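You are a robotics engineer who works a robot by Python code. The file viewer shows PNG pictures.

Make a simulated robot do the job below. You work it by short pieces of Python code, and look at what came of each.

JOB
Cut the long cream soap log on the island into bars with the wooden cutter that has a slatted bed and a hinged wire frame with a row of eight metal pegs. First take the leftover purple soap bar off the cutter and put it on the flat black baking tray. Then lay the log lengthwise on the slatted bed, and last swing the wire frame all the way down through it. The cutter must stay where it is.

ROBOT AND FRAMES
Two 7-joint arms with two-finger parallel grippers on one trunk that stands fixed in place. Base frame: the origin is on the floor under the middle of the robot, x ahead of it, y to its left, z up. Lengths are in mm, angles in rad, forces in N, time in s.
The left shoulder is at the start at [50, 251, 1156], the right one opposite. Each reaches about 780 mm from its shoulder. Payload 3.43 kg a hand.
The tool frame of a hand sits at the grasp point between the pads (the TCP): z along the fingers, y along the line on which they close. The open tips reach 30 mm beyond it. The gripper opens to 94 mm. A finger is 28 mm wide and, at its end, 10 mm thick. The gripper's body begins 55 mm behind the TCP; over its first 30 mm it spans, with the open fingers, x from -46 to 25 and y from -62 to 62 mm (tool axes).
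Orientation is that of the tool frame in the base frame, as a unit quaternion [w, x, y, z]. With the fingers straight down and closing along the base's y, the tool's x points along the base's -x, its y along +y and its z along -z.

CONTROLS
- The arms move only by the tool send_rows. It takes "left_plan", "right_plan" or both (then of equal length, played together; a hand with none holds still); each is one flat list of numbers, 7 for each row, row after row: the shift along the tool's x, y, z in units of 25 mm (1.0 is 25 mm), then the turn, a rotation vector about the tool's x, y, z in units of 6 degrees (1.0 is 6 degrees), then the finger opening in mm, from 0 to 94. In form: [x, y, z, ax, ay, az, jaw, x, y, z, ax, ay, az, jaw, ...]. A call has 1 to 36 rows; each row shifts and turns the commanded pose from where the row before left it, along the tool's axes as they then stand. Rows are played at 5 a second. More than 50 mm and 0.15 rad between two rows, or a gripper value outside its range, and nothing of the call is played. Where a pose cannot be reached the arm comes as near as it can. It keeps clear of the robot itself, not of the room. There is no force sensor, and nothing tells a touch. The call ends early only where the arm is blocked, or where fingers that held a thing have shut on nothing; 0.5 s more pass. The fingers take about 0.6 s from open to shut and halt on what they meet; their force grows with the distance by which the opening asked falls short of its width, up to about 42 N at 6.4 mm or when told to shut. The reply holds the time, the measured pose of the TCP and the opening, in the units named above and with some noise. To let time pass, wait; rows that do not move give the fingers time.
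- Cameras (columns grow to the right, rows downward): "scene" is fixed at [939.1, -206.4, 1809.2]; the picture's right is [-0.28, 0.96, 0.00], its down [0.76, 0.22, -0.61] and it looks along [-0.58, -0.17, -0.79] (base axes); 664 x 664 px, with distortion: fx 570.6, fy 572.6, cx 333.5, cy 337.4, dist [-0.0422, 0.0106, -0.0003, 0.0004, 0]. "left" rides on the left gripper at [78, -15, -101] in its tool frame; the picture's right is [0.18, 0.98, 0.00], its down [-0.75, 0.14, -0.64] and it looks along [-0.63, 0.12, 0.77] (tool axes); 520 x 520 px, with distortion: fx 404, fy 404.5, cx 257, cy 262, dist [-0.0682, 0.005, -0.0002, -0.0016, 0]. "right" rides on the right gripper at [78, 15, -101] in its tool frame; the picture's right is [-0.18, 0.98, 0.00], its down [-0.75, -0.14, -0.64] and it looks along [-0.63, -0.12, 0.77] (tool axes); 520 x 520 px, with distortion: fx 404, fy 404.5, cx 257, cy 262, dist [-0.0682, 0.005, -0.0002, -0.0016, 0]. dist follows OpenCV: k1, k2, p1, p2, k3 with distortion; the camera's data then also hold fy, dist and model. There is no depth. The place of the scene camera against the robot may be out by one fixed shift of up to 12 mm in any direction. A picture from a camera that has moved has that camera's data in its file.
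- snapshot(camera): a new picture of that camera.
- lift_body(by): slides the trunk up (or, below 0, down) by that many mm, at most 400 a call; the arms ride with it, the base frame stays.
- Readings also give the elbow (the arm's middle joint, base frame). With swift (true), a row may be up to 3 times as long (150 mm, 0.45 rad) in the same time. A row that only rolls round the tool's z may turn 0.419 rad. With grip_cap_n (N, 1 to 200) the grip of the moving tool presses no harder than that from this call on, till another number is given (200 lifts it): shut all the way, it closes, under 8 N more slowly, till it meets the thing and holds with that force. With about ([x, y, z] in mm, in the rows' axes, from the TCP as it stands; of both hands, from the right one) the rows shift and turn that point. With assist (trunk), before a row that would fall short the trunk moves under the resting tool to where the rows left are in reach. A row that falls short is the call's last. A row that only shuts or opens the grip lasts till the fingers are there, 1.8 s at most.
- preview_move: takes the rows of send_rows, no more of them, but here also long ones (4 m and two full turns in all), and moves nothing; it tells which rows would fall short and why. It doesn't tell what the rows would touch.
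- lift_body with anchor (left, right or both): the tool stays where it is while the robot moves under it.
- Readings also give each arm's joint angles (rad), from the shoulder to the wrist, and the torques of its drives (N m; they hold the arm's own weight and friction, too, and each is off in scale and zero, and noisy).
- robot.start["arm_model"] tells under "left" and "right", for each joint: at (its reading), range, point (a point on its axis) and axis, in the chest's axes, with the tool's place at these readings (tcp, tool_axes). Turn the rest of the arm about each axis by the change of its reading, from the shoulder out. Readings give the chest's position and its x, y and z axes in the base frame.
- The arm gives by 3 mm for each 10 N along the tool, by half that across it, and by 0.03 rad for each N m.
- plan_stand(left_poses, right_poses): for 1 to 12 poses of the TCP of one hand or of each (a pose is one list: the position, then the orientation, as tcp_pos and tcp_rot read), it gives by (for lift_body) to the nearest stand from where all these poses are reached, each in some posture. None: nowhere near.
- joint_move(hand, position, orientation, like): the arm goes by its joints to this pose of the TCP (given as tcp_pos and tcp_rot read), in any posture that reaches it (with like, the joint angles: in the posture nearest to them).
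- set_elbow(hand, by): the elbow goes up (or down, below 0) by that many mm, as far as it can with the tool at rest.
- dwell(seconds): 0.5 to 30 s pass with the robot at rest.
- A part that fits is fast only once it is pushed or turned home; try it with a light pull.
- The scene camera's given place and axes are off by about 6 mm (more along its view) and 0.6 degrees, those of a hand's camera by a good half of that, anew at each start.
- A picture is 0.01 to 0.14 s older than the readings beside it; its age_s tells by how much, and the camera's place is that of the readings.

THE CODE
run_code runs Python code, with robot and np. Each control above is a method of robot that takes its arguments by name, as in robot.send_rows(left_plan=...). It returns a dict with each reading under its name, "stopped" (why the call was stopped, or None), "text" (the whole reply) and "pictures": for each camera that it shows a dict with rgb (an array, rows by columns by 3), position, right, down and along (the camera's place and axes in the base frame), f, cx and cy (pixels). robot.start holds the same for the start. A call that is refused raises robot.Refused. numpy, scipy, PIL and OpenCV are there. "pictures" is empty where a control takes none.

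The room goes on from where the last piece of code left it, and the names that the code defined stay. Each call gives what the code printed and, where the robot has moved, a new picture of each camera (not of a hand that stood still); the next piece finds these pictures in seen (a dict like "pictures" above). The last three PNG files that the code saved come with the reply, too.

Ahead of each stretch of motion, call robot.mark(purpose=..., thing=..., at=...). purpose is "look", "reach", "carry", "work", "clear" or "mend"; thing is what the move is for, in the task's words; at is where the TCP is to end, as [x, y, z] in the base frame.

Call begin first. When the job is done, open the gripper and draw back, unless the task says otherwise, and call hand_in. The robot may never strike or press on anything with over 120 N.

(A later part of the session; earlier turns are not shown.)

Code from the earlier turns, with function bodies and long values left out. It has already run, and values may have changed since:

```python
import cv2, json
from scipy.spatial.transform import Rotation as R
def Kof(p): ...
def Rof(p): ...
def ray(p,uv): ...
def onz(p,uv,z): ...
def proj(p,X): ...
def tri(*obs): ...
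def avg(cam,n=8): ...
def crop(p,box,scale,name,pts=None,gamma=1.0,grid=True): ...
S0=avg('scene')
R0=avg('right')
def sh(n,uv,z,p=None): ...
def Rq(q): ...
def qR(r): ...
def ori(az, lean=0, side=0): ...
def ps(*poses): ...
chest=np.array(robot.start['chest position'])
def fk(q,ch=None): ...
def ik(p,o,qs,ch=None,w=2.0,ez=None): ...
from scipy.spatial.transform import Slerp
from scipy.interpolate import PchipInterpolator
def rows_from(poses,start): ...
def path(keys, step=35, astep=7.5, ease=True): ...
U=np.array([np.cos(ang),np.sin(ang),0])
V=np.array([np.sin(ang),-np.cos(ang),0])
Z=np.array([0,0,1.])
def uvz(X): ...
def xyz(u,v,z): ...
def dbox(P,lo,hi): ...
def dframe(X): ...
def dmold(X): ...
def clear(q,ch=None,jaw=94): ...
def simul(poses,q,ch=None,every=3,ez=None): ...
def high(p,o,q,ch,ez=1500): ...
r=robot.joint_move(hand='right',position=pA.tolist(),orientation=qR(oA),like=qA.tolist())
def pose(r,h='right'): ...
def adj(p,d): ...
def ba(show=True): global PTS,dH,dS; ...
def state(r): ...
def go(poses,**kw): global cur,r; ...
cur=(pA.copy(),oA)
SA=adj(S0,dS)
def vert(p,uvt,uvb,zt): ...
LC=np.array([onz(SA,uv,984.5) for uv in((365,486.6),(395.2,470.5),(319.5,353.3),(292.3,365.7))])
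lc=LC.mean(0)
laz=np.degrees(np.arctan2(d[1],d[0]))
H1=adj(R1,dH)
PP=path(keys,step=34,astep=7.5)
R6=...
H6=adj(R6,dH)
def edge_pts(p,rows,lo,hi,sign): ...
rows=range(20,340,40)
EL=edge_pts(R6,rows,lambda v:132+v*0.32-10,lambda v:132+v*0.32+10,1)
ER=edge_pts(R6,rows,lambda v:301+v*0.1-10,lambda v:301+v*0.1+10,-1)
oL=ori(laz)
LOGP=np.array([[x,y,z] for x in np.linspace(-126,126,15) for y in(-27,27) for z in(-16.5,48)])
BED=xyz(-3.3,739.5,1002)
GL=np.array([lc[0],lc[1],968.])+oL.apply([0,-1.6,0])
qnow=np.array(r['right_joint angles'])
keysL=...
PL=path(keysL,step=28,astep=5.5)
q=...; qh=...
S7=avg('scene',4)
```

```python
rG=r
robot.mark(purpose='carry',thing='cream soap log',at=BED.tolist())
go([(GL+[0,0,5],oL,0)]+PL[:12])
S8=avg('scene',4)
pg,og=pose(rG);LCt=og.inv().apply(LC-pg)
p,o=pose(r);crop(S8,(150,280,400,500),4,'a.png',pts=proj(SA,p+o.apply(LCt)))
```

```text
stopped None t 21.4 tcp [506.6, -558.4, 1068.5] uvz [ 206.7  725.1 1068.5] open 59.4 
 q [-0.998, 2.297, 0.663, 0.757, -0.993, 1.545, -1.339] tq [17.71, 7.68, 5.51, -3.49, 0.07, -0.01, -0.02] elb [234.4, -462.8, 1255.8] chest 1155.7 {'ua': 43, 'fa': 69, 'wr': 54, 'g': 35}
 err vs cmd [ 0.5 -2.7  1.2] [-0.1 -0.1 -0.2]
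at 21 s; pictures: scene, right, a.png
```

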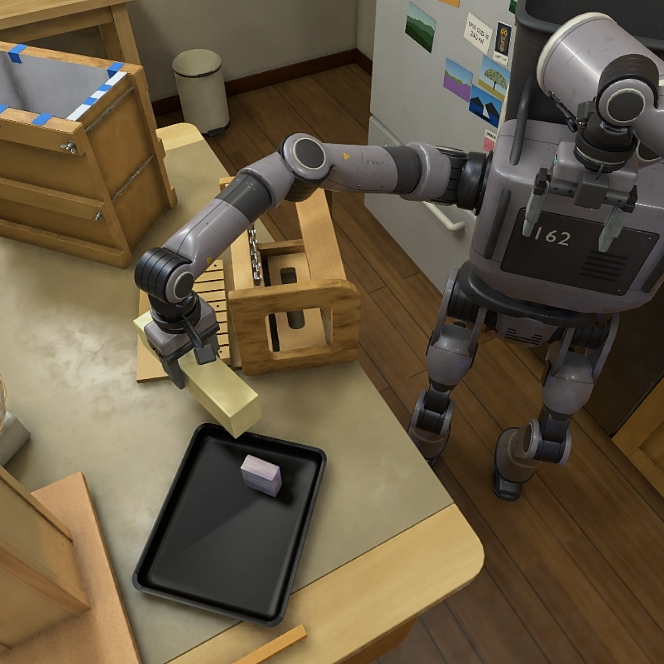

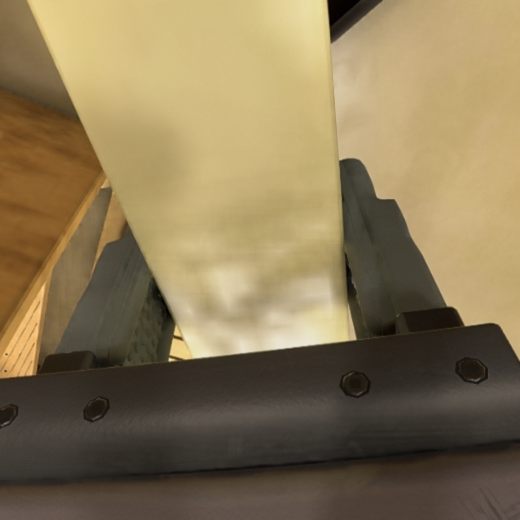

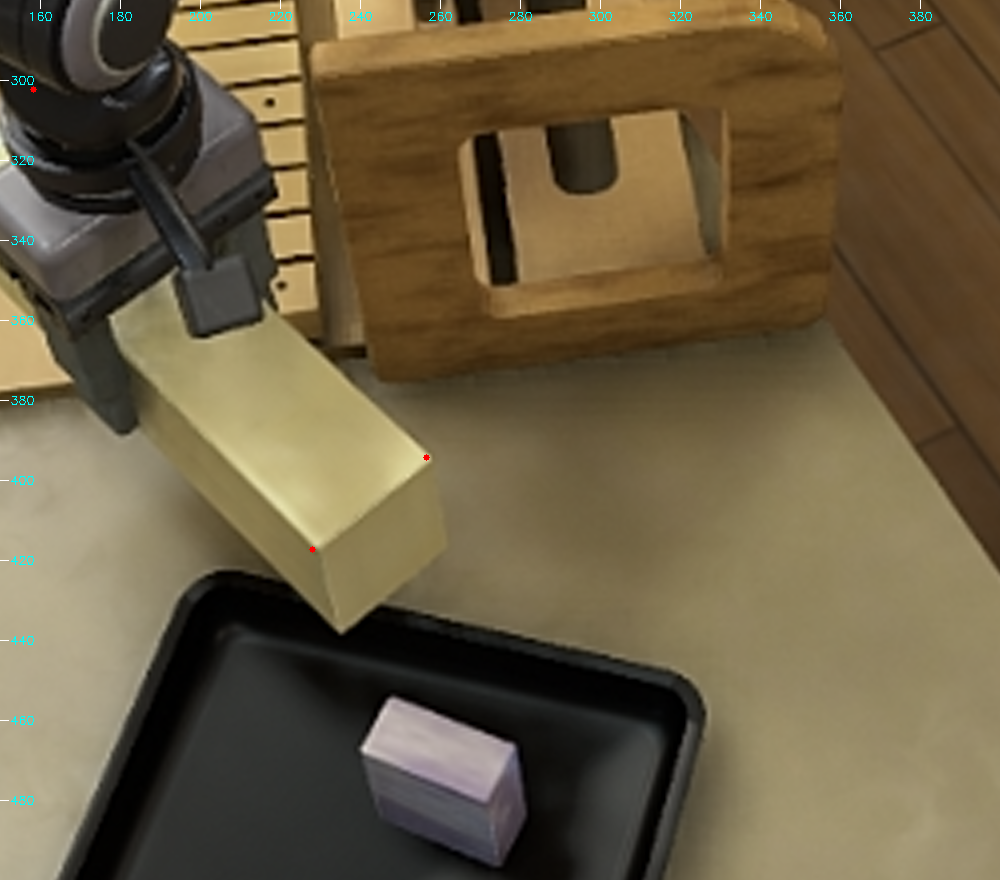

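```python
r=robot.set_elbow(hand='right',by=40);print(r['text'][:200]);state(r)
q=np.array(r['right_joint angles']);ok=True
for p,o,j in PL[12:]+[(BED,ori(26.3),60)]:
    q,e=ik(p,o,q);c=clear(q,jaw=60);print(c);ok&=min(c['ua'],c['fa'])>35
dev=np.linalg.norm(pose(r)[0]-cur[0]);print(ok,dev)
if ok and dev<5:
    go([(0.5*(cur[0]+PL[12][0]),Slerp([0,1],R.concatenate([cur[1],PL[12][1]]))(0.5),0)]+PL[12:])
    S9=avg('scene');R9=avg('right');p,o=pose(r)
    crop(S9,(130,230,260,390),7,'a.png',pts=proj(SA,p+o.apply(LCt)))
    crop(R9,(0,0,520,400),2.2,'b.png',pts=proj(adj(R9,dH),[PTS[k] for k in('scN','scM','scF','s2','s3','b1','b2')]))
```

```text
clock: 22.8
left_tcp_pos: [275.8, -56.4, 1285.2]
left_tcp_rot: [-0.001, -0.001, 1.0, 0.0]
left_opening: 94.0
left_joint angles: [2.231, -0.105, -1.161, 1.265, -0.979, 2.011, -1.492]
left_joint torques
stopped None t 22.8 tcp [508.5, -559.0, 1069.2] uvz [ 208.2  726.4 1069.2] open 59.4 
 q [-0.899, 2.505, 0.024, 0.756, -0.405, 1.403, -1.515] tq [18.37, 8.22, 2.98, -6.17, -0.08, 0.13, 0.06] elb [249.2, -425.6, 1289.5] chest 1155.4 {'ua': 70, 'fa': 79, 'wr': 54, 'g': 35}
 err vs cmd [ 2.4 -3.3  1.9] [ 0.   0.2 -0.1]
{'ua': 71, 'fa': 77, 'wr': 48, 'g': 29}
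{'ua': 72, 'fa': 78, 'wr': 48, 'g': 25}
{'ua': 74, 'fa': 80, 'wr': 52, 'g': 29}
{'ua': 77, 'fa': 86, 'wr': 56, 'g': 34}
{'ua': 81, 'fa': 92, 'wr': 63, 'g': 41}
{'ua': 85, 'fa': 90, 'wr': 60, 'g': 39}
{'ua': 89, 'fa': 86, 'wr': 54, 'g': 36}
{'ua': 91, 'fa': 74, 'wr': 46, 'g': 33}
{'ua': 89, 'fa': 65, 'wr': 43, 'g': 32}
{'ua': 84, 'fa': 49, 'wr': 42, 'g': 32}
True 4.534206480450982
stopped None t 25.3 tcp [323.3, -663.9, 1021.7] uvz [  -4.3  738.4 1021.7] open 59.4 
 q [-0.215, 2.155, -0.48, 1.251, -0.733, 1.194, -1.03] tq [8.7, 17.31, 6.22, -5.16, 0.07, 0.05, -0.05] elb [101.6, -500.1, 1304.2] chest 1155.5 {'ua': 71, 'fa': 63, 'wr': 43, 'g': 32}
 err vs cmd [-1.4  0.5 -0.3] [0.1 0.1 0.1]
at 25 s; pictures: scene, right, a.png, b.png
```

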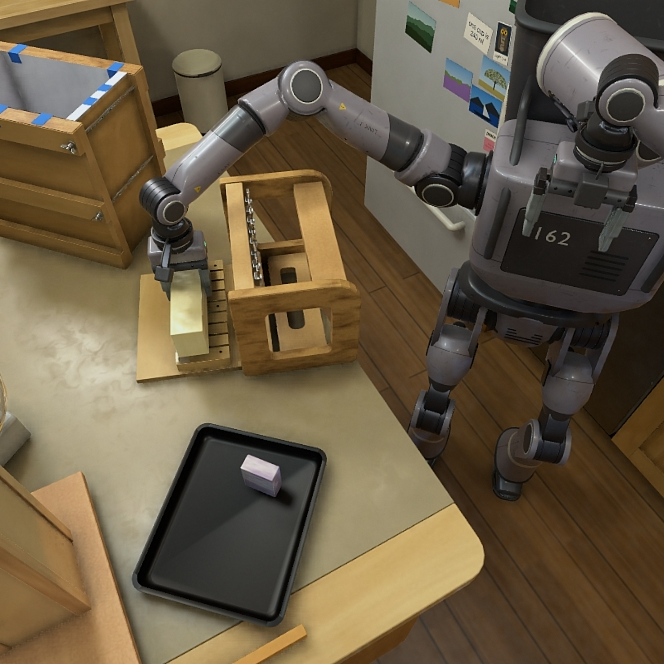

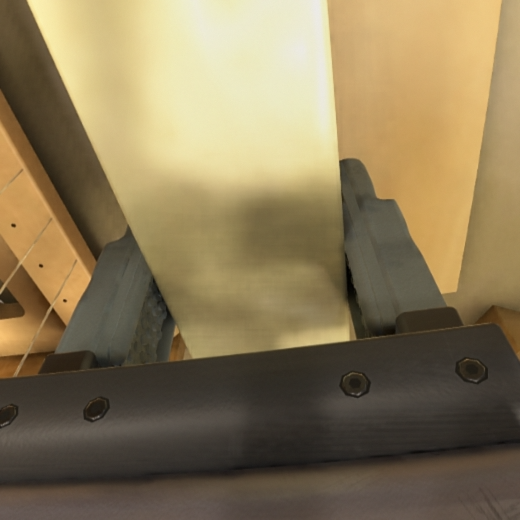

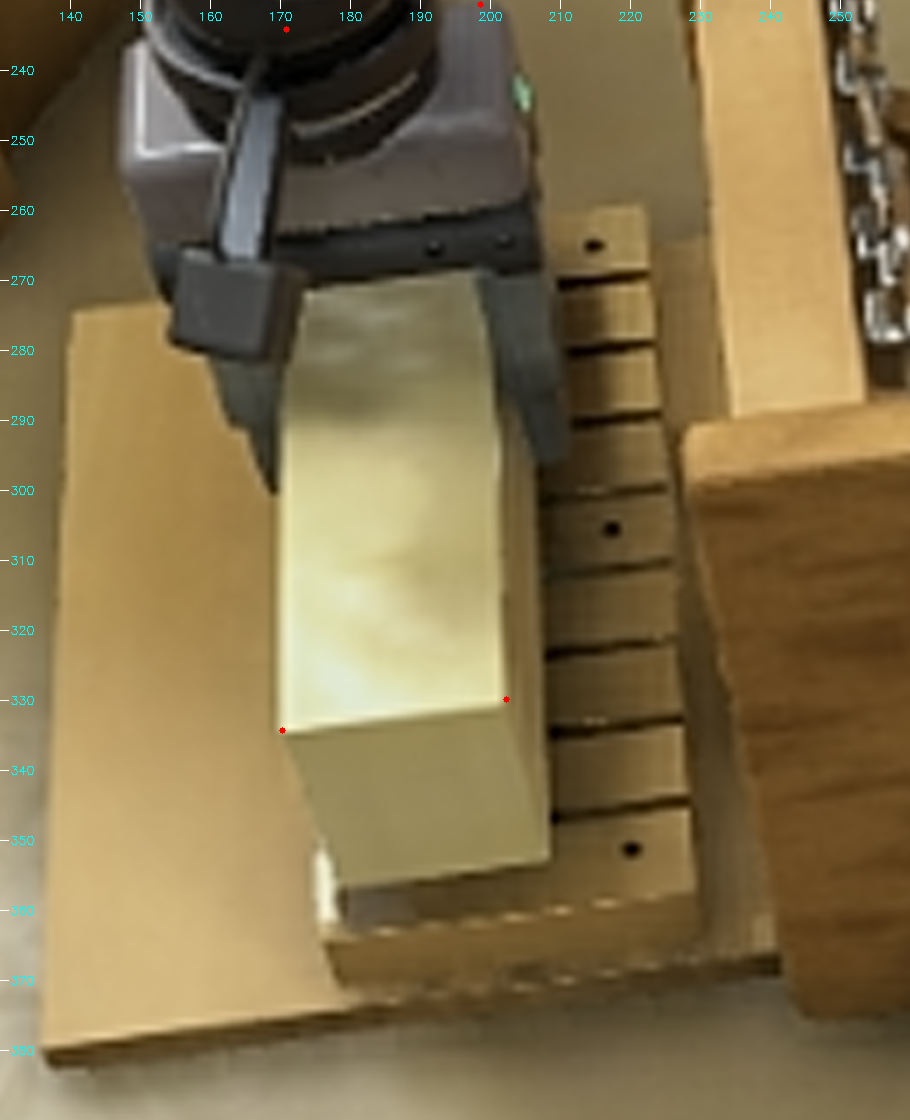

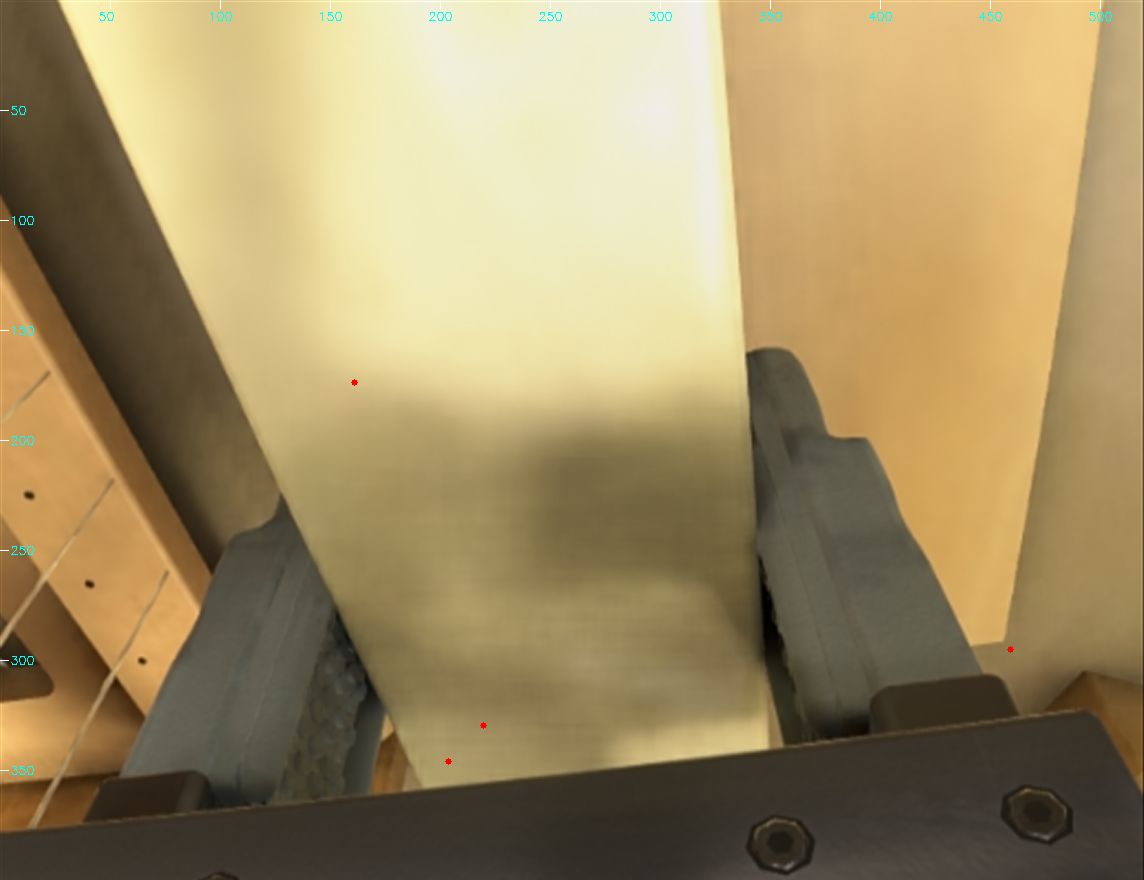

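```python
print(uvz(p+o.apply(LCt)))
oB=ori(26.3);pB=xyz(-3,739.5,1000)
go([(pB+[0,0,13],oB,0),(pB+[0,0,6],oB,0),(pB+[0,0,2],oB,0),(pB,oB,0),(pB,oB,0)])
S10=avg('scene',4);p,o=pose(r)
crop(S10,(130,230,260,390),7,'a.png',pts=proj(SA,np.r_[p+o.apply(LCt),[xyz(123,766,954),xyz(123,712,954)]]))
for z in(928,932,940):
    print(z,[uvz(onz(H1,uv,z)) for uv in((194.5,17.5),(219,21),(170.5,267),(191,269))])
```

```text
[[ 122.   766.5 1039.8]
 [ 121.9  712.4 1039.8]
 [-129.9  711.4 1039.2]
 [-129.1  765.5 1039.2]]
stopped None t 26.3 tcp [323.6, -665.3, 1002.1] uvz [  -4.7  739.8 1002.1] open 59.4 
 q [-0.25, 2.126, -0.468, 1.257, -0.75, 1.152, -1.023] tq [7.58, 14.2, 5.1, -3.76, 0.06, -0.32, 0.0] elb [103.7, -508.3, 1296.1] chest 1155.6 {'ua': 65, 'fa': 46, 'wr': 43, 'g': 33}
 err vs cmd [-1.4 -1.   2.1] [-0.   0.1  0.1]
928 [array([120. , 635.9, 928. ]), array([119.6, 659.6, 928. ]), array([-128.5,  635.5,  928. ]), array([-126.9,  658.3,  928. ])]
932 [array([119., 637., 932.]), array([118.6, 660.4, 932. ]), array([-127.2,  636.6,  932. ]), array([-125.6,  659.2,  932. ])]
940 [array([116.9, 639.1, 940. ]), array([116.5, 662.1, 940. ]), array([-124.4,  638.8,  940. ]), array([-122.9,  660.9,  940. ])]
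at 26 s; pictures: scene, right, a.png
```

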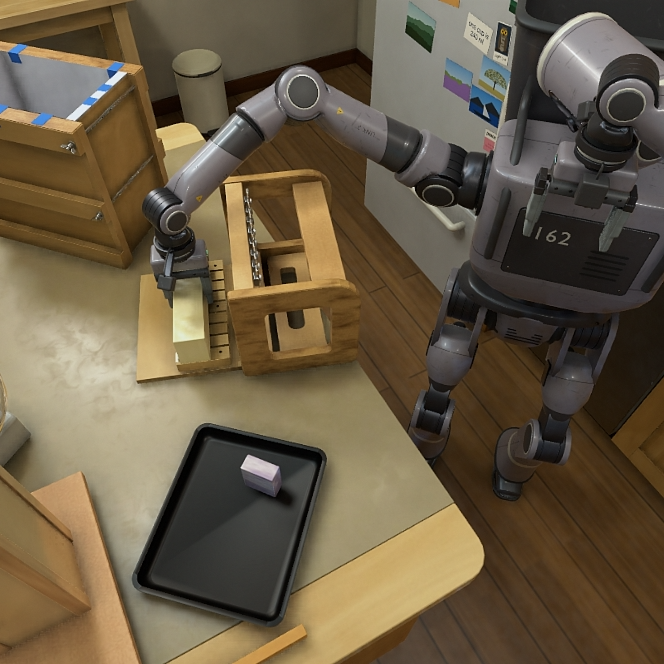

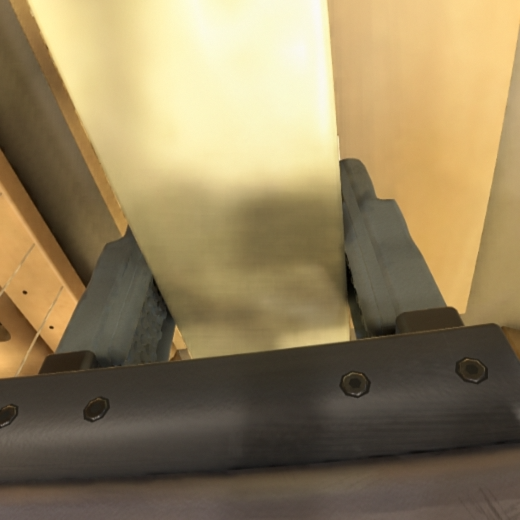

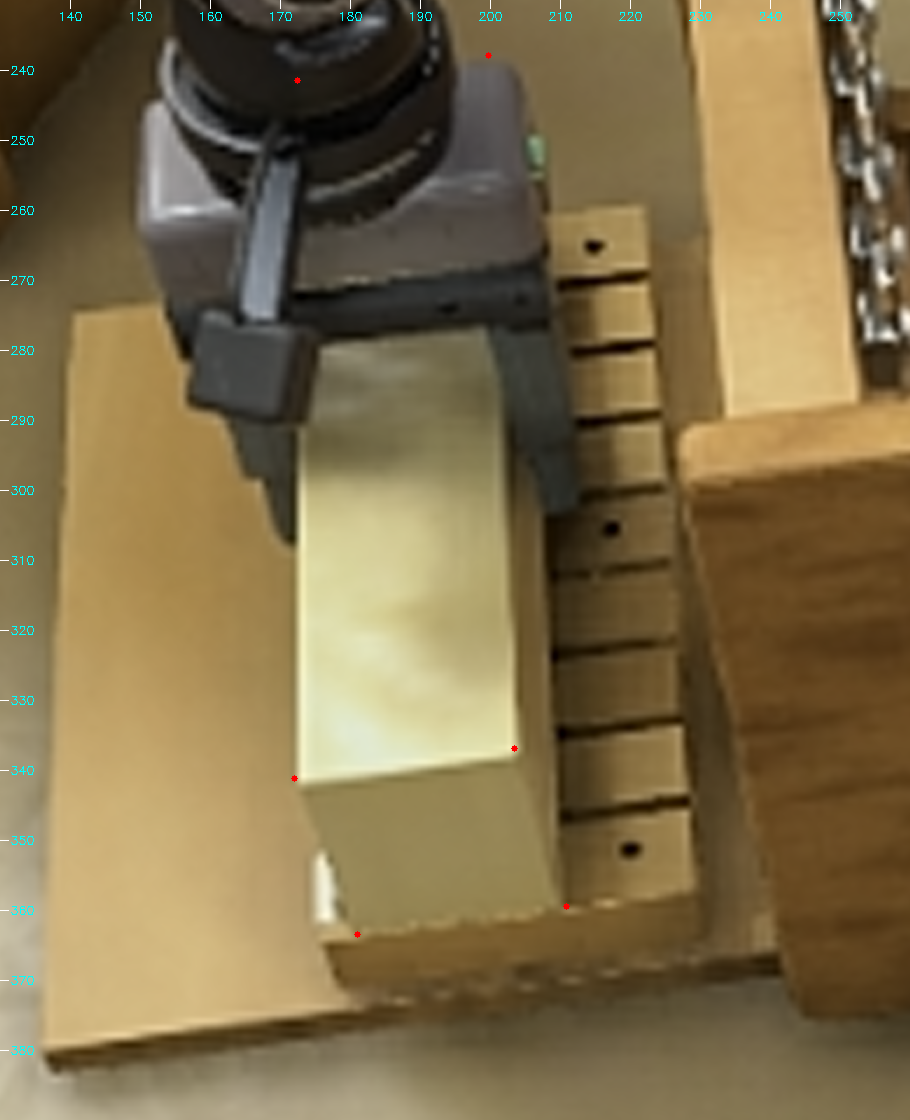

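```python
robot.mark(purpose='clear',thing='cream soap log',at=(pB+[0,0,80]).tolist())
go([(pB,oB,80)])
S11=avg('scene')
def shift(a,b,c,h=9):
    g=lambda p:cv2.GaussianBlur(np.asarray(p['rgb'],np.float32).mean(2),(0,0),0.7)
    x,y=c;A=g(a)[y-h:y+h,x-h:x+h];B=g(b);M=np.array([[1,0,x-h],[0,1,y-h]],np.float32)
    try: cc,M=cv2.findTransformECC(A,B,M,cv2.MOTION_TRANSLATION,(3,100,1e-5),None,1);return (M[:,2]-[x-h,y-h]).round(2).tolist()
    except Exception as e: return None
for n,c in dict(baseN=(137,380),baseF=(141,275),plateN=(229,293),plateF=(220,179),handleF=(321,181),plateRear=(355,295),foot=(244,374)).items(): print(n,shift(S0,S9,c),shift(S0,S11,c))
H0=adj(R0,dH)
hc=tri((SA,(347.5,283)),(H0,(195,260.5)));print(hc,uvz(hc[0]))
def onu(p,uv,u):
    o,d=ray(p,uv);return o+d*(u-o@U)/(d@U)
print('R0 on u=130:',[uvz(onu(H0,uv,130)) for uv in((195,260.5),(151,287.5),(195,245),(194,178))])
print('S on u=-136:',[uvz(onu(SA,uv,-136)) for uv in((321,181),(293,184),(241.5,182.5),(225.5,183.5),(219,182.5),(300,174.5))])
for z in(1122,1126):print('S on z',z,[uvz(onz(SA,uv,z)) for uv in((321,181),(293,184),(241.5,182.5),(225.5,183.5),(346,279),(311.5,280))])
print('plate outer',[uvz(onu(SA,uv,147)) for uv in((228,299.5),(338,286.5),(360,303),(356,360),(244,375),(265,317),(332,307),(331,350),(272,359))])
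crop(S11,(120,160,380,400),4,'a.png',gamma=0.8)
```

```text
stopped None t 27.7 tcp [324.9, -664.5, 999.4] uvz [ -3.2 739.7 999.4] open 80.4 
 q [-0.255, 2.121, -0.466, 1.257, -0.752, 1.148, -1.021] tq [6.33, 13.01, 4.23, -3.14, -0.04, 0.01, -0.06] elb [104.3, -507.6, 1296.0] chest 1155.1 {'ua': 63, 'fa': 43, 'wr': 42, 'g': 29}
 err vs cmd [-0.1 -0.2 -0.6] [-0.   0.1  0.1]
baseN [0.06, -0.03] [0.2, 0.19]
baseF [-0.03, 0.03] [0.22, 0.34]
plateN [-0.21, 0.25] [-0.6, 0.18]
plateF None None
handleF [-0.01, 0.28] [-0.47, 0.01]
plateRear [0.37, 0.01] [-0.16, -0.3]
foot [-0.08, 0.02] [-0.15, -0.01]
(array([ 322.2, -358.4, 1120.8]), [0.5, 0.5]) [ 130.1  464.  1120.8]
R0 on u=130: [array([ 130. ,  464.7, 1120.7]), array([ 130. ,  519.4, 1120.1]), array([ 130. ,  468.7, 1095.9]), array([130. , 496. , 940.3])]
S on u=-136: [array([-136. ,  464.5, 1121.5]), array([-136. ,  518.4, 1121.4]), array([-136. ,  614.3, 1137.5]), array([-136. ,  643.8, 1139.1]), array([-136. ,  655.2, 1142.9]), array([-136. ,  504.2, 1141.4])]
S on z 1122 [array([-135.3,  464.7, 1122. ]), array([-135.3,  518.5, 1122. ]), array([-156.5,  614.7, 1122. ]), array([-158.7,  644.9, 1122. ]), array([ 122.5,  464.6, 1122. ]), array([ 115.2,  520.6, 1122. ])]
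S on z 1126 [array([-130.1,  465.4, 1126. ]), array([-130.1,  519. , 1126. ]), array([-151.2,  614.6, 1126. ]), array([-153.4,  644.7, 1126. ]), array([ 126.1,  465.4, 1126. ]), array([ 118.9,  521. , 1126. ])]
plate outer [array([ 147. ,  656.4, 1136.1]), array([ 147. ,  482.4, 1133.7]), array([ 147. ,  444.7, 1086.3]), array([147. , 445.5, 921.7]), array([147. , 656.9, 924.4]), array([ 147. ,  603.5, 1082.4]), array([ 147. ,  492. , 1085.4]), array([147. , 493.5, 965. ]), array([147. , 601.7, 962.5])]
at 28 s; pictures: scene, right, a.png
```

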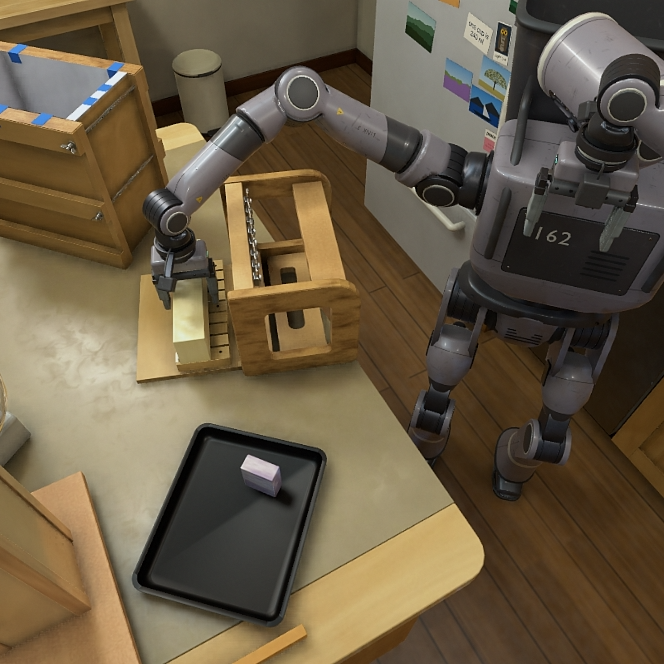

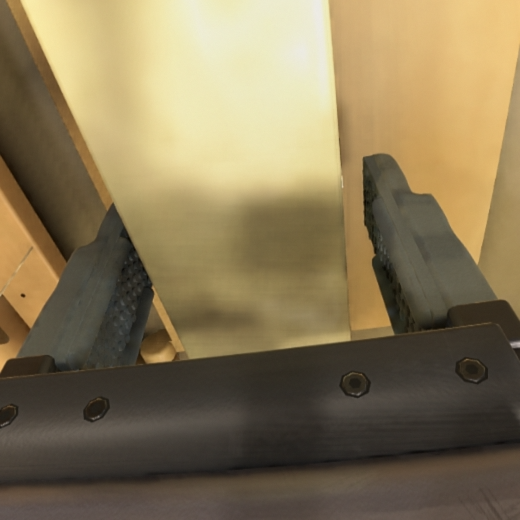

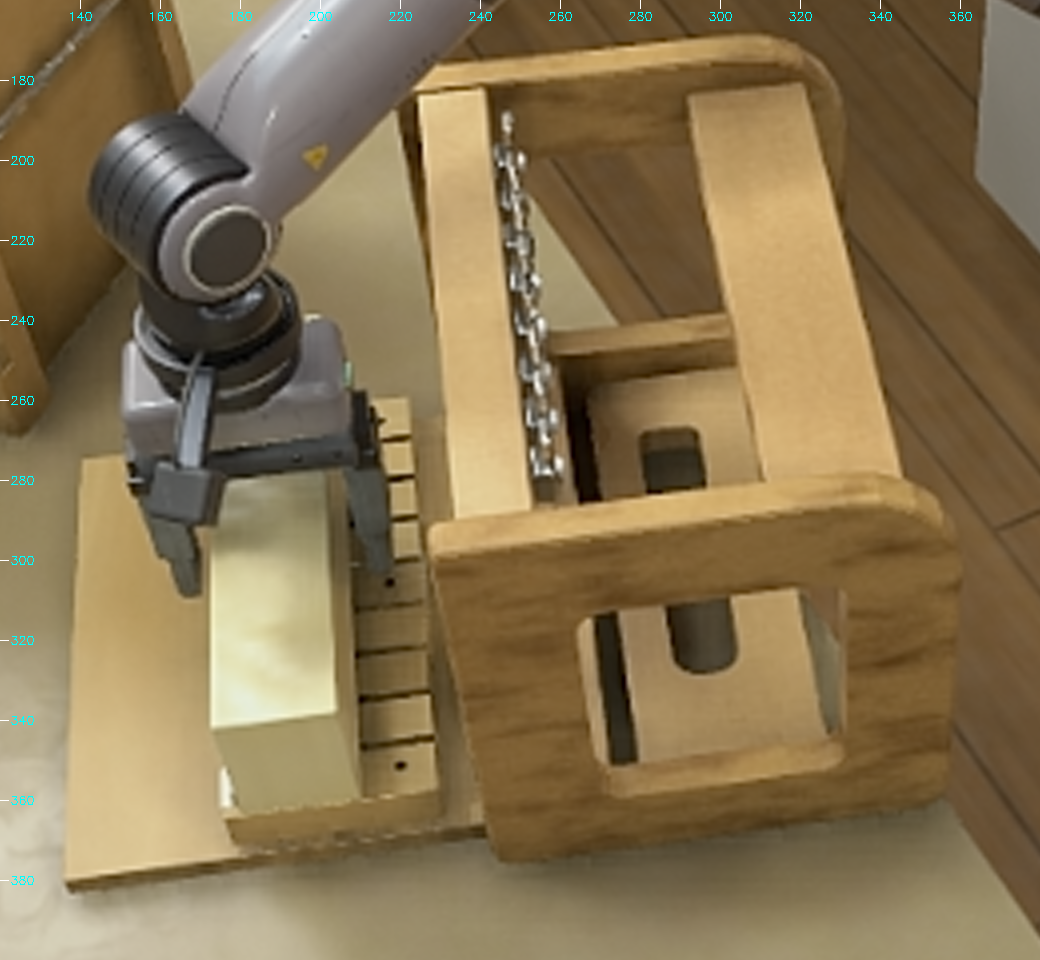

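```python
def onv(p,uv,v):
    o,d=ray(p,uv);return o+d*(v-o@V)/(d@V)
crop(R0,(0,40,220,300),4.5,'a.png',pts=proj(H0,[xyz(u,464.6,z) for u in range(0,131,26) for z in(1121,1101)]))
print('bottom edge',[uvz(onv(H0,uv,464.6)) for uv in((0,61),(114,166),(160,211),(195,245))])
print('top edge',[uvz(onv(H0,uv,464.6)) for uv in((0,80),(100,173),(195,260.5))])
```

```text
bottom edge [array([ -67.7,  464.6, 1101.9]), array([  32.3,  464.6, 1099.2]), array([  83.1,  464.6, 1101.1]), array([ 126.7,  464.6, 1102.5])]
top edge [array([ -58. ,  464.6, 1118.7]), array([  26.3,  464.6, 1119.7]), array([ 129.9,  464.6, 1120.8])]
at 28 s; pictures: a.png
```

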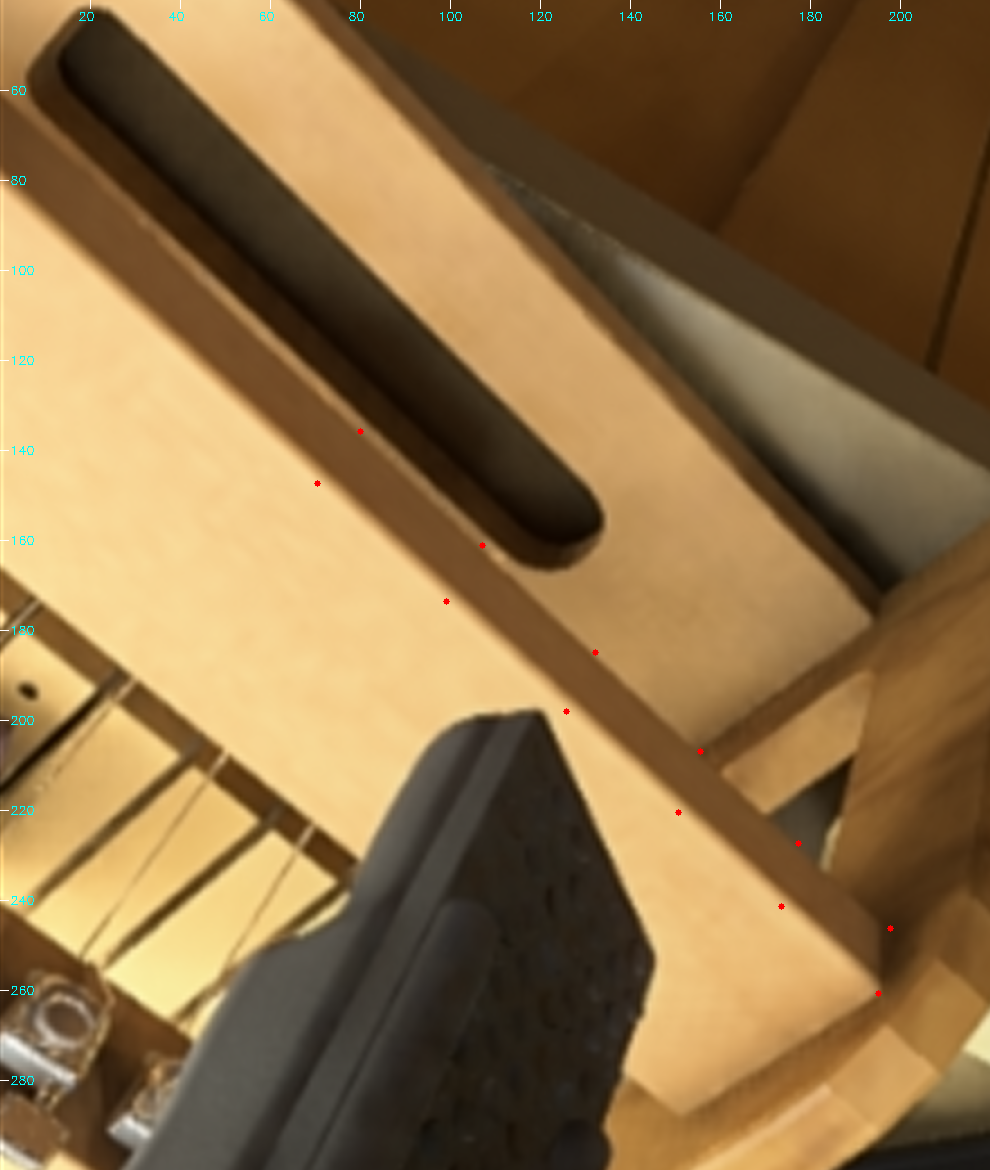

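```python
HG=np.array([648.5,932.5])
HC=np.array([[465.4,1102],[465.4,1121.5],[520.2,1121.5],[520.2,1102]])
def rot2(P,th):
    a=np.radians(th);d=np.array(P,float)-HG;return HG+np.stack([d[...,0]*np.cos(a)+d[...,1]*np.sin(a),-d[...,0]*np.sin(a)+d[...,1]*np.cos(a)],-1)
TH=0
def dframe(X):
    P=uvz(X);P=np.concatenate([P[...,:1],rot2(P[...,1:],-TH)],-1)
    return np.minimum.reduce([dbox(P,[-136,590,920],[130,646,1139]),dbox(P,[-136,490,920],[130,646,950]),dbox(P,[-155,445,920],[-136,658,1141]),dbox(P,[129,445,920],[148,658,1141])])
leanf=PchipInterpolator([0,20,42,60,75,90,95],[10,25,36,31,22,12,9])
palmf=PchipInterpolator([0,10,26,35,44,95],[8,12,17,11,0,0])
UH=-10
def swing(th,gap=None,dy=0,dz=0):
    l=float(leanf(th));a=np.radians(l);ty=np.array([np.cos(a),np.sin(a)]);tz=np.array([np.sin(a),-np.cos(a)])
    C=rot2(HC,th);y=C@ty;z=C@tz
    g=max(np.ptp(y)+6,37) if gap is None else gap
    T=ty*(y.min()+g/2+dy)+tz*(z.min()+55-float(palmf(th))+dz)
    return xyz(UH,T[0],T[1]),ori(26.3,0,l),float(g+5.5)
pH,oH,_=swing(0,gap=74.5,dy=-7);print(uvz(pH));tz=oH.apply([0,0,1])
keys=[[*pB,26.3,0,0,80],[*xyz(-4,740,1090),26.3,0,0,80],[*xyz(-6,722,1175),26.3,0,1,80],[*xyz(-8,620,1208),26.3,0,6,80],[*(pH-tz*105+V*25),26.3,0,10,80],[*(pH-tz*88),26.3,0,10,80]]
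PH=path(keys,step=36)
q=simul(PH+[(pH-tz*44,oH,80),(pH,oH,80)],np.array(r['right_joint angles']),every=1)
SW=[]
for th in range(0,93,6):
    TH=th;s=swing(th);SW.append(s);q,e=ik(s[0],s[1],q);print(th,uvz(s[0]),round(s[2],1),'e%.1f'%e,q.round(2).tolist(),fk(q)[2][3],clear(q,jaw=s[2]))
TH=0
print(robot.preview_move(right_plan=rows_from(PH+[(pH,oH,80)]+SW,cur))['text'])
```

```text
[ -10.   500.  1079.9]
0 [ 324.9 -664.7 1018. ] e0.0 [-0.23, 2.14, -0.47, 1.24, -0.74, 1.19, -1.03] elb [ 103.1 -505.6 1301.8] {'ua': 59, 'fa': 50, 'wr': 51, 'g': 38}
1 [ 324.7 -665.1 1053.9] e0.0 [-0.19, 2.19, -0.47, 1.21, -0.72, 1.27, -1.05] elb [  99.7 -498.6 1314.6] {'ua': 67, 'fa': 78, 'wr': 56, 'g': 39}
2 [ 324.3 -665.2 1089.9] e0.0 [-0.17, 2.23, -0.45, 1.16, -0.7, 1.36, -1.07] elb [  98.3 -491.5 1325.6] {'ua': 74, 'fa': 107, 'wr': 72, 'g': 38}
3 [ 322.4 -662.5 1125.7] e0.0 [-0.15, 2.27, -0.44, 1.12, -0.68, 1.44, -1.08] elb [  96.2 -483.5 1337. ] {'ua': 82, 'fa': 135, 'wr': 94, 'g': 35}
4 [ 318.  -655.6 1160.7] e0.0 [-0.11, 2.32, -0.43, 1.1, -0.67, 1.51, -1.09] elb [  91.1 -474.  1349.8] {'ua': 90, 'fa': 160, 'wr': 117, 'g': 27}
5 [ 306.9 -636.1 1187.2] e0.0 [-0.01, 2.39, -0.46, 1.19, -0.67, 1.52, -1.05] elb [  71.5 -460.1 1367.6] {'ua': 102, 'fa': 178, 'wr': 130, 'g': 17}
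6 [ 291.5 -606.2 1199.9] e0.0 [0.12, 2.48, -0.51, 1.37, -0.67, 1.48, -0.98] elb [  42.1 -441.9 1385. ] {'ua': 114, 'fa': 196, 'wr': 134, 'g': 27}
7 [ 275.5 -574.9 1206.9] e0.0 [0.22, 2.56, -0.53, 1.55, -0.67, 1.44, -0.91] elb [  13.9 -422.  1397.6] {'ua': 124, 'fa': 208, 'wr': 140, 'g': 33}
8 [ 259.  -543.  1207.2] e0.0 [0.37, 2.57, -0.49, 1.72, -0.75, 1.45, -0.77] elb [ -20.9 -420.5 1390.7] {'ua': 127, 'fa': 203, 'wr': 140, 'g': 46}
9 [ 242.6 -511.5 1201.6] e0.0 [0.5, 2.57, -0.46, 1.88, -0.81, 1.46, -0.64] elb [ -50.4 -420.  1379.9] {'ua': 128, 'fa': 195, 'wr': 139, 'g': 40}
10 [ 226.7 -480.6 1192.2] e0.0 [0.61, 2.57, -0.43, 2.04, -0.85, 1.47, -0.52] elb [ -74.  -419.6 1368. ] {'ua': 129, 'fa': 185, 'wr': 141, 'g': 32}
11 [ 211.8 -451.2 1178.3] e0.0 [0.69, 2.57, -0.41, 2.18, -0.85, 1.48, -0.41] elb [ -91.4 -419.3 1357. ] {'ua': 129, 'fa': 176, 'wr': 147, 'g': 37}
12 [ 205.8 -439.  1166.5] e0.0 [0.72, 2.57, -0.41, 2.25, -0.86, 1.46, -0.37] elb [ -97.3 -419.3 1352.6] {'ua': 129, 'fa': 169, 'wr': 145, 'g': 46}
13 [ 209.2 -445.8 1123.2] e0.0 [0.71, 2.53, -0.53, 2.33, -0.97, 1.34, -0.33] elb [ -91.5 -430.6 1346.9] {'ua': 124, 'fa': 139, 'wr': 110, 'g': 38}
14 [ 212.6 -452.7 1079.9] e0.0 [0.68, 2.48, -0.65, 2.39, -1.1, 1.21, -0.27] elb [ -79.9 -443.2 1342.8] {'ua': 118, 'fa': 108, 'wr': 80, 'g': 30}
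0 [ -10.   501.4 1080.1] 68.9 e0.0 [0.68, 2.48, -0.65, 2.38, -1.1, 1.21, -0.28] [ -79.4 -443.6 1342.6] {'ua': 118, 'fa': 108, 'wr': 79, 'g': 34}
6 [ -10.   521.9 1103.1] 69.6 e0.0 [0.68, 2.5, -0.61, 2.34, -1.13, 1.23, -0.3] [ -81.7 -437.4 1347.3] {'ua': 131, 'fa': 106, 'wr': 95, 'g': 27}
12 [ -10.   542.9 1122.8] 68.4 e0.0 [0.67, 2.52, -0.58, 2.29, -1.17, 1.23, -0.31] [ -81.2 -433.8 1351.1] {'ua': 148, 'fa': 107, 'wr': 94, 'g': 26}
18 [ -10.   564.3 1139.2] 65.4 e0.0 [0.65, 2.52, -0.56, 2.24, -1.21, 1.22, -0.33] [ -78.5 -432.5 1354.1] {'ua': 168, 'fa': 110, 'wr': 93, 'g': 29}
24 [ -10.   586.7 1151.6] 60.8 e0.0 [0.63, 2.52, -0.56, 2.18, -1.27, 1.2, -0.35] [ -73.8 -433.5 1356.2] {'ua': 186, 'fa': 114, 'wr': 93, 'g': 35}
30 [ -10.   611.6 1157.9] 54.8 e0.0 [0.6, 2.5, -0.57, 2.14, -1.34, 1.16, -0.35] [ -67.1 -436.9 1357.1] {'ua': 198, 'fa': 117, 'wr': 92, 'g': 37}
36 [ -10.   639.5 1157.6] 48.0 e0.0 [0.57, 2.47, -0.59, 2.09, -1.43, 1.11, -0.34] [ -56.9 -444.4 1355.7] {'ua': 199, 'fa': 118, 'wr': 91, 'g': 37}
42 [ -10.   670.1 1151.5] 42.5 e0.0 [0.52, 2.42, -0.61, 2.0, -1.48, 1.07, -0.36] [ -42.5 -456.6 1350.7] {'ua': 195, 'fa': 115, 'wr': 90, 'g': 34}
48 [ -10.   697.4 1149.6] 42.5 e0.0 [0.48, 2.36, -0.61, 1.89, -1.47, 1.07, -0.43] [ -27.6 -468.9 1343.7] {'ua': 188, 'fa': 116, 'wr': 89, 'g': 34}
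54 [ -10.   723.2 1145.2] 42.5 e0.0 [0.43, 2.29, -0.58, 1.76, -1.45, 1.09, -0.52] [ -11.3 -481.8 1334.1] {'ua': 180, 'fa': 116, 'wr': 90, 'g': 34}
60 [ -10.   747.1 1137.7] 42.5 e0.0 [0.36, 2.22, -0.54, 1.63, -1.42, 1.12, -0.6] [   6.  -494.2 1322.4] {'ua': 169, 'fa': 115, 'wr': 90, 'g': 34}
66 [ -10.   767.7 1127. ] 42.5 e0.0 [0.29, 2.15, -0.49, 1.5, -1.38, 1.15, -0.69] [  24.2 -505.3 1309. ] {'ua': 155, 'fa': 112, 'wr': 90, 'g': 34}
72 [ -10.   787.2 1114. ] 42.5 e0.0 [0.17, 2.07, -0.39, 1.34, -1.34, 1.21, -0.79] [  45.8 -515.1 1293.8] {'ua': 138, 'fa': 107, 'wr': 90, 'g': 34}
78 [ -10.   805.3 1098.9] 42.5 e0.0 [-0.0, 2.02, -0.26, 1.17, -1.28, 1.25, -0.89] [  70.3 -521.2 1280.1] {'ua': 121, 'fa': 100, 'wr': 90, 'g': 34}
84 [ -10.   821.7 1081.9] 42.5 e0.0 [-0.25, 2.0, -0.1, 0.97, -1.17, 1.28, -1.01] [ 100.  -522.4 1268.6] {'ua': 111, 'fa': 92, 'wr': 90, 'g': 34}
90 [ -10.   836.4 1063.3] 42.5 e0.1 [-0.56, 2.01, 0.06, 0.74, -1.01, 1.32, -1.15] [ 135.4 -519.3 1254. ] {'ua': 105, 'fa': 84, 'wr': 90, 'g': 34}
every row is in reach
at 28 s; pictures: scene
```

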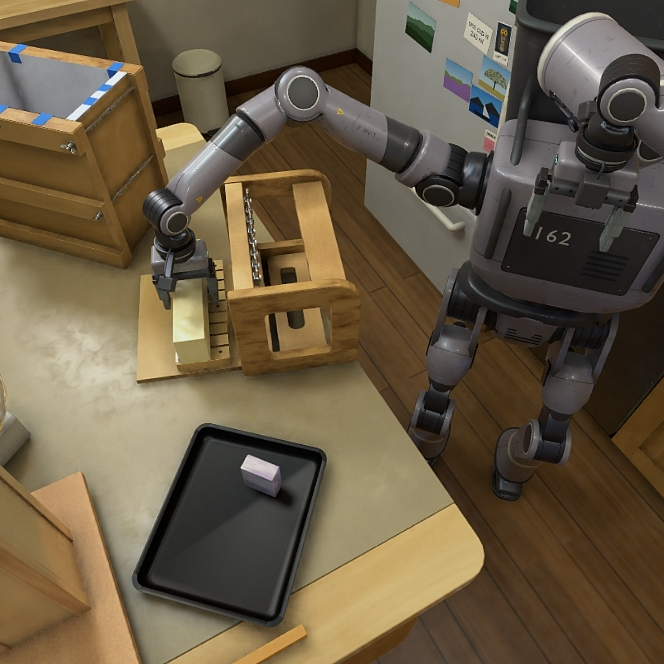

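```python
fa,fb=onz(SA,(365,205),0),onz(SA,(440,290),0);n=np.cross(fb-fa,Z);n/=np.linalg.norm(n);df=abs((np.array([-100,-430,0])-fa)@n);print('fridge',fa,fb,df)
keys=[[*pB,26.3,0,0,80],[*xyz(-4,741,1095),26.3,0,0,80],[*xyz(-6,729,1185),26.3,0,1,80],[*xyz(-8,635,1216),26.3,0,5,80],[*(pH-tz*108+V*28),26.3,0,10,80],[*(pH-tz*88),26.3,0,10,80]]
PH=path(keys,step=36)
simul(PH,np.array(r['right_joint angles']),every=1)
t=robot.preview_move(right_plan=rows_from(PH,cur))['text'];print(t)
if df>250 and t.startswith('every'):
    robot.mark(purpose='reach',thing='hinged wire frame',at=pH.tolist())
    go(PH)
    R12=avg('right');S12=avg('scene')
    crop(R12,(0,0,520,400),2.2,'a.png',pts=proj(adj(R12,dH),[xyz(u,v,1121.5) for u in range(-136,60,20) for v in(465.4,520.2)]))
    crop(S12,(130,220,260,390),6,'b.png')
```

```text
fridge [-1195.   -664.1     0. ] [-754.2 -220.7   -0. ] 611.4694249448852
0 [ 325.  -665.1 1017.3] e0.0 [-0.23, 2.14, -0.47, 1.24, -0.74, 1.19, -1.03] elb [ 103.3 -505.8 1301.3] {'ua': 58, 'fa': 50, 'wr': 52, 'g': 39}
1 [ 324.9 -665.9 1051.8] e0.0 [-0.2, 2.18, -0.46, 1.21, -0.72, 1.27, -1.05] elb [ 100.3 -499.2 1313.4] {'ua': 66, 'fa': 77, 'wr': 56, 'g': 39}
2 [ 324.8 -666.1 1086.4] e0.0 [-0.18, 2.22, -0.45, 1.16, -0.7, 1.35, -1.07] elb [  99.1 -492.5 1324. ] {'ua': 73, 'fa': 104, 'wr': 71, 'g': 40}
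3 [ 324.1 -665.3 1121. ] e0.0 [-0.17, 2.26, -0.43, 1.1, -0.68, 1.44, -1.09] elb [  99.1 -485.4 1333.7] {'ua': 80, 'fa': 131, 'wr': 92, 'g': 38}
4 [ 321.8 -662.2 1155.3] e0.0 [-0.15, 2.3, -0.41, 1.05, -0.67, 1.51, -1.11] elb [  98.3 -477.5 1343.9] {'ua': 86, 'fa': 155, 'wr': 116, 'g': 35}
5 [ 316.5 -654.3 1188.2] e0.0 [-0.12, 2.35, -0.41, 1.04, -0.66, 1.57, -1.11] elb [  92.6 -468.  1356.2] {'ua': 94, 'fa': 167, 'wr': 140, 'g': 32}
6 [ 302.3 -627.8 1204.6] e0.0 [0.02, 2.42, -0.46, 1.21, -0.66, 1.54, -1.04] elb [  64.5 -452.8 1375.2] {'ua': 106, 'fa': 186, 'wr': 144, 'g': 33}
7 [ 287.1 -598.  1213.2] e0.0 [0.14, 2.5, -0.5, 1.39, -0.66, 1.5, -0.97] elb [  35.8 -435.5 1389.9] {'ua': 118, 'fa': 202, 'wr': 147, 'g': 40}
8 [ 271.4 -567.4 1215.9] e0.0 [0.25, 2.57, -0.51, 1.56, -0.68, 1.47, -0.89] elb [   6.5 -420.8 1397.2] {'ua': 125, 'fa': 210, 'wr': 149, 'g': 43}
9 [ 255.6 -536.9 1212.3] e0.0 [0.39, 2.57, -0.48, 1.73, -0.76, 1.47, -0.75] elb [ -26.6 -420.3 1389.1] {'ua': 127, 'fa': 204, 'wr': 145, 'g': 50}
10 [ 240.1 -507.  1204.6] e0.0 [0.52, 2.57, -0.45, 1.89, -0.82, 1.48, -0.62] elb [ -54.1 -419.8 1378.3] {'ua': 128, 'fa': 195, 'wr': 143, 'g': 44}
11 [ 225.1 -477.7 1193.9] e0.0 [0.62, 2.57, -0.42, 2.04, -0.85, 1.48, -0.51] elb [ -76.  -419.5 1366.9] {'ua': 129, 'fa': 186, 'wr': 144, 'g': 34}
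12 [ 211.4 -450.3 1178.4] e0.0 [0.69, 2.57, -0.41, 2.18, -0.85, 1.48, -0.41] elb [ -91.8 -419.2 1356.7] {'ua': 129, 'fa': 176, 'wr': 147, 'g': 38}
13 [ 205.8 -439.  1166.5] e0.0 [0.72, 2.57, -0.41, 2.25, -0.86, 1.46, -0.37] elb [ -97.3 -419.3 1352.6] {'ua': 129, 'fa': 169, 'wr': 145, 'g': 46}
every row is in reach
stopped None t 31.0 tcp [205.2, -440.1, 1168.6] uvz [ -11.   485.5 1168.6] open 80.4 
 q [0.841, 2.337, -0.361, 2.241, -0.974, 1.663, -0.215] tq [-0.53, 5.46, 4.09, -3.15, -0.11, 0.02, -0.07] elb [-86.1, -471.8, 1303.0] chest 1155.4 {'ua': 100, 'fa': 139, 'wr': 144, 'g': 44}
 err vs cmd [-0.6 -1.1  2.1] [ 0.1 -0.2  0.2]
at 31 s; pictures: scene, right, a.png, b.png
```

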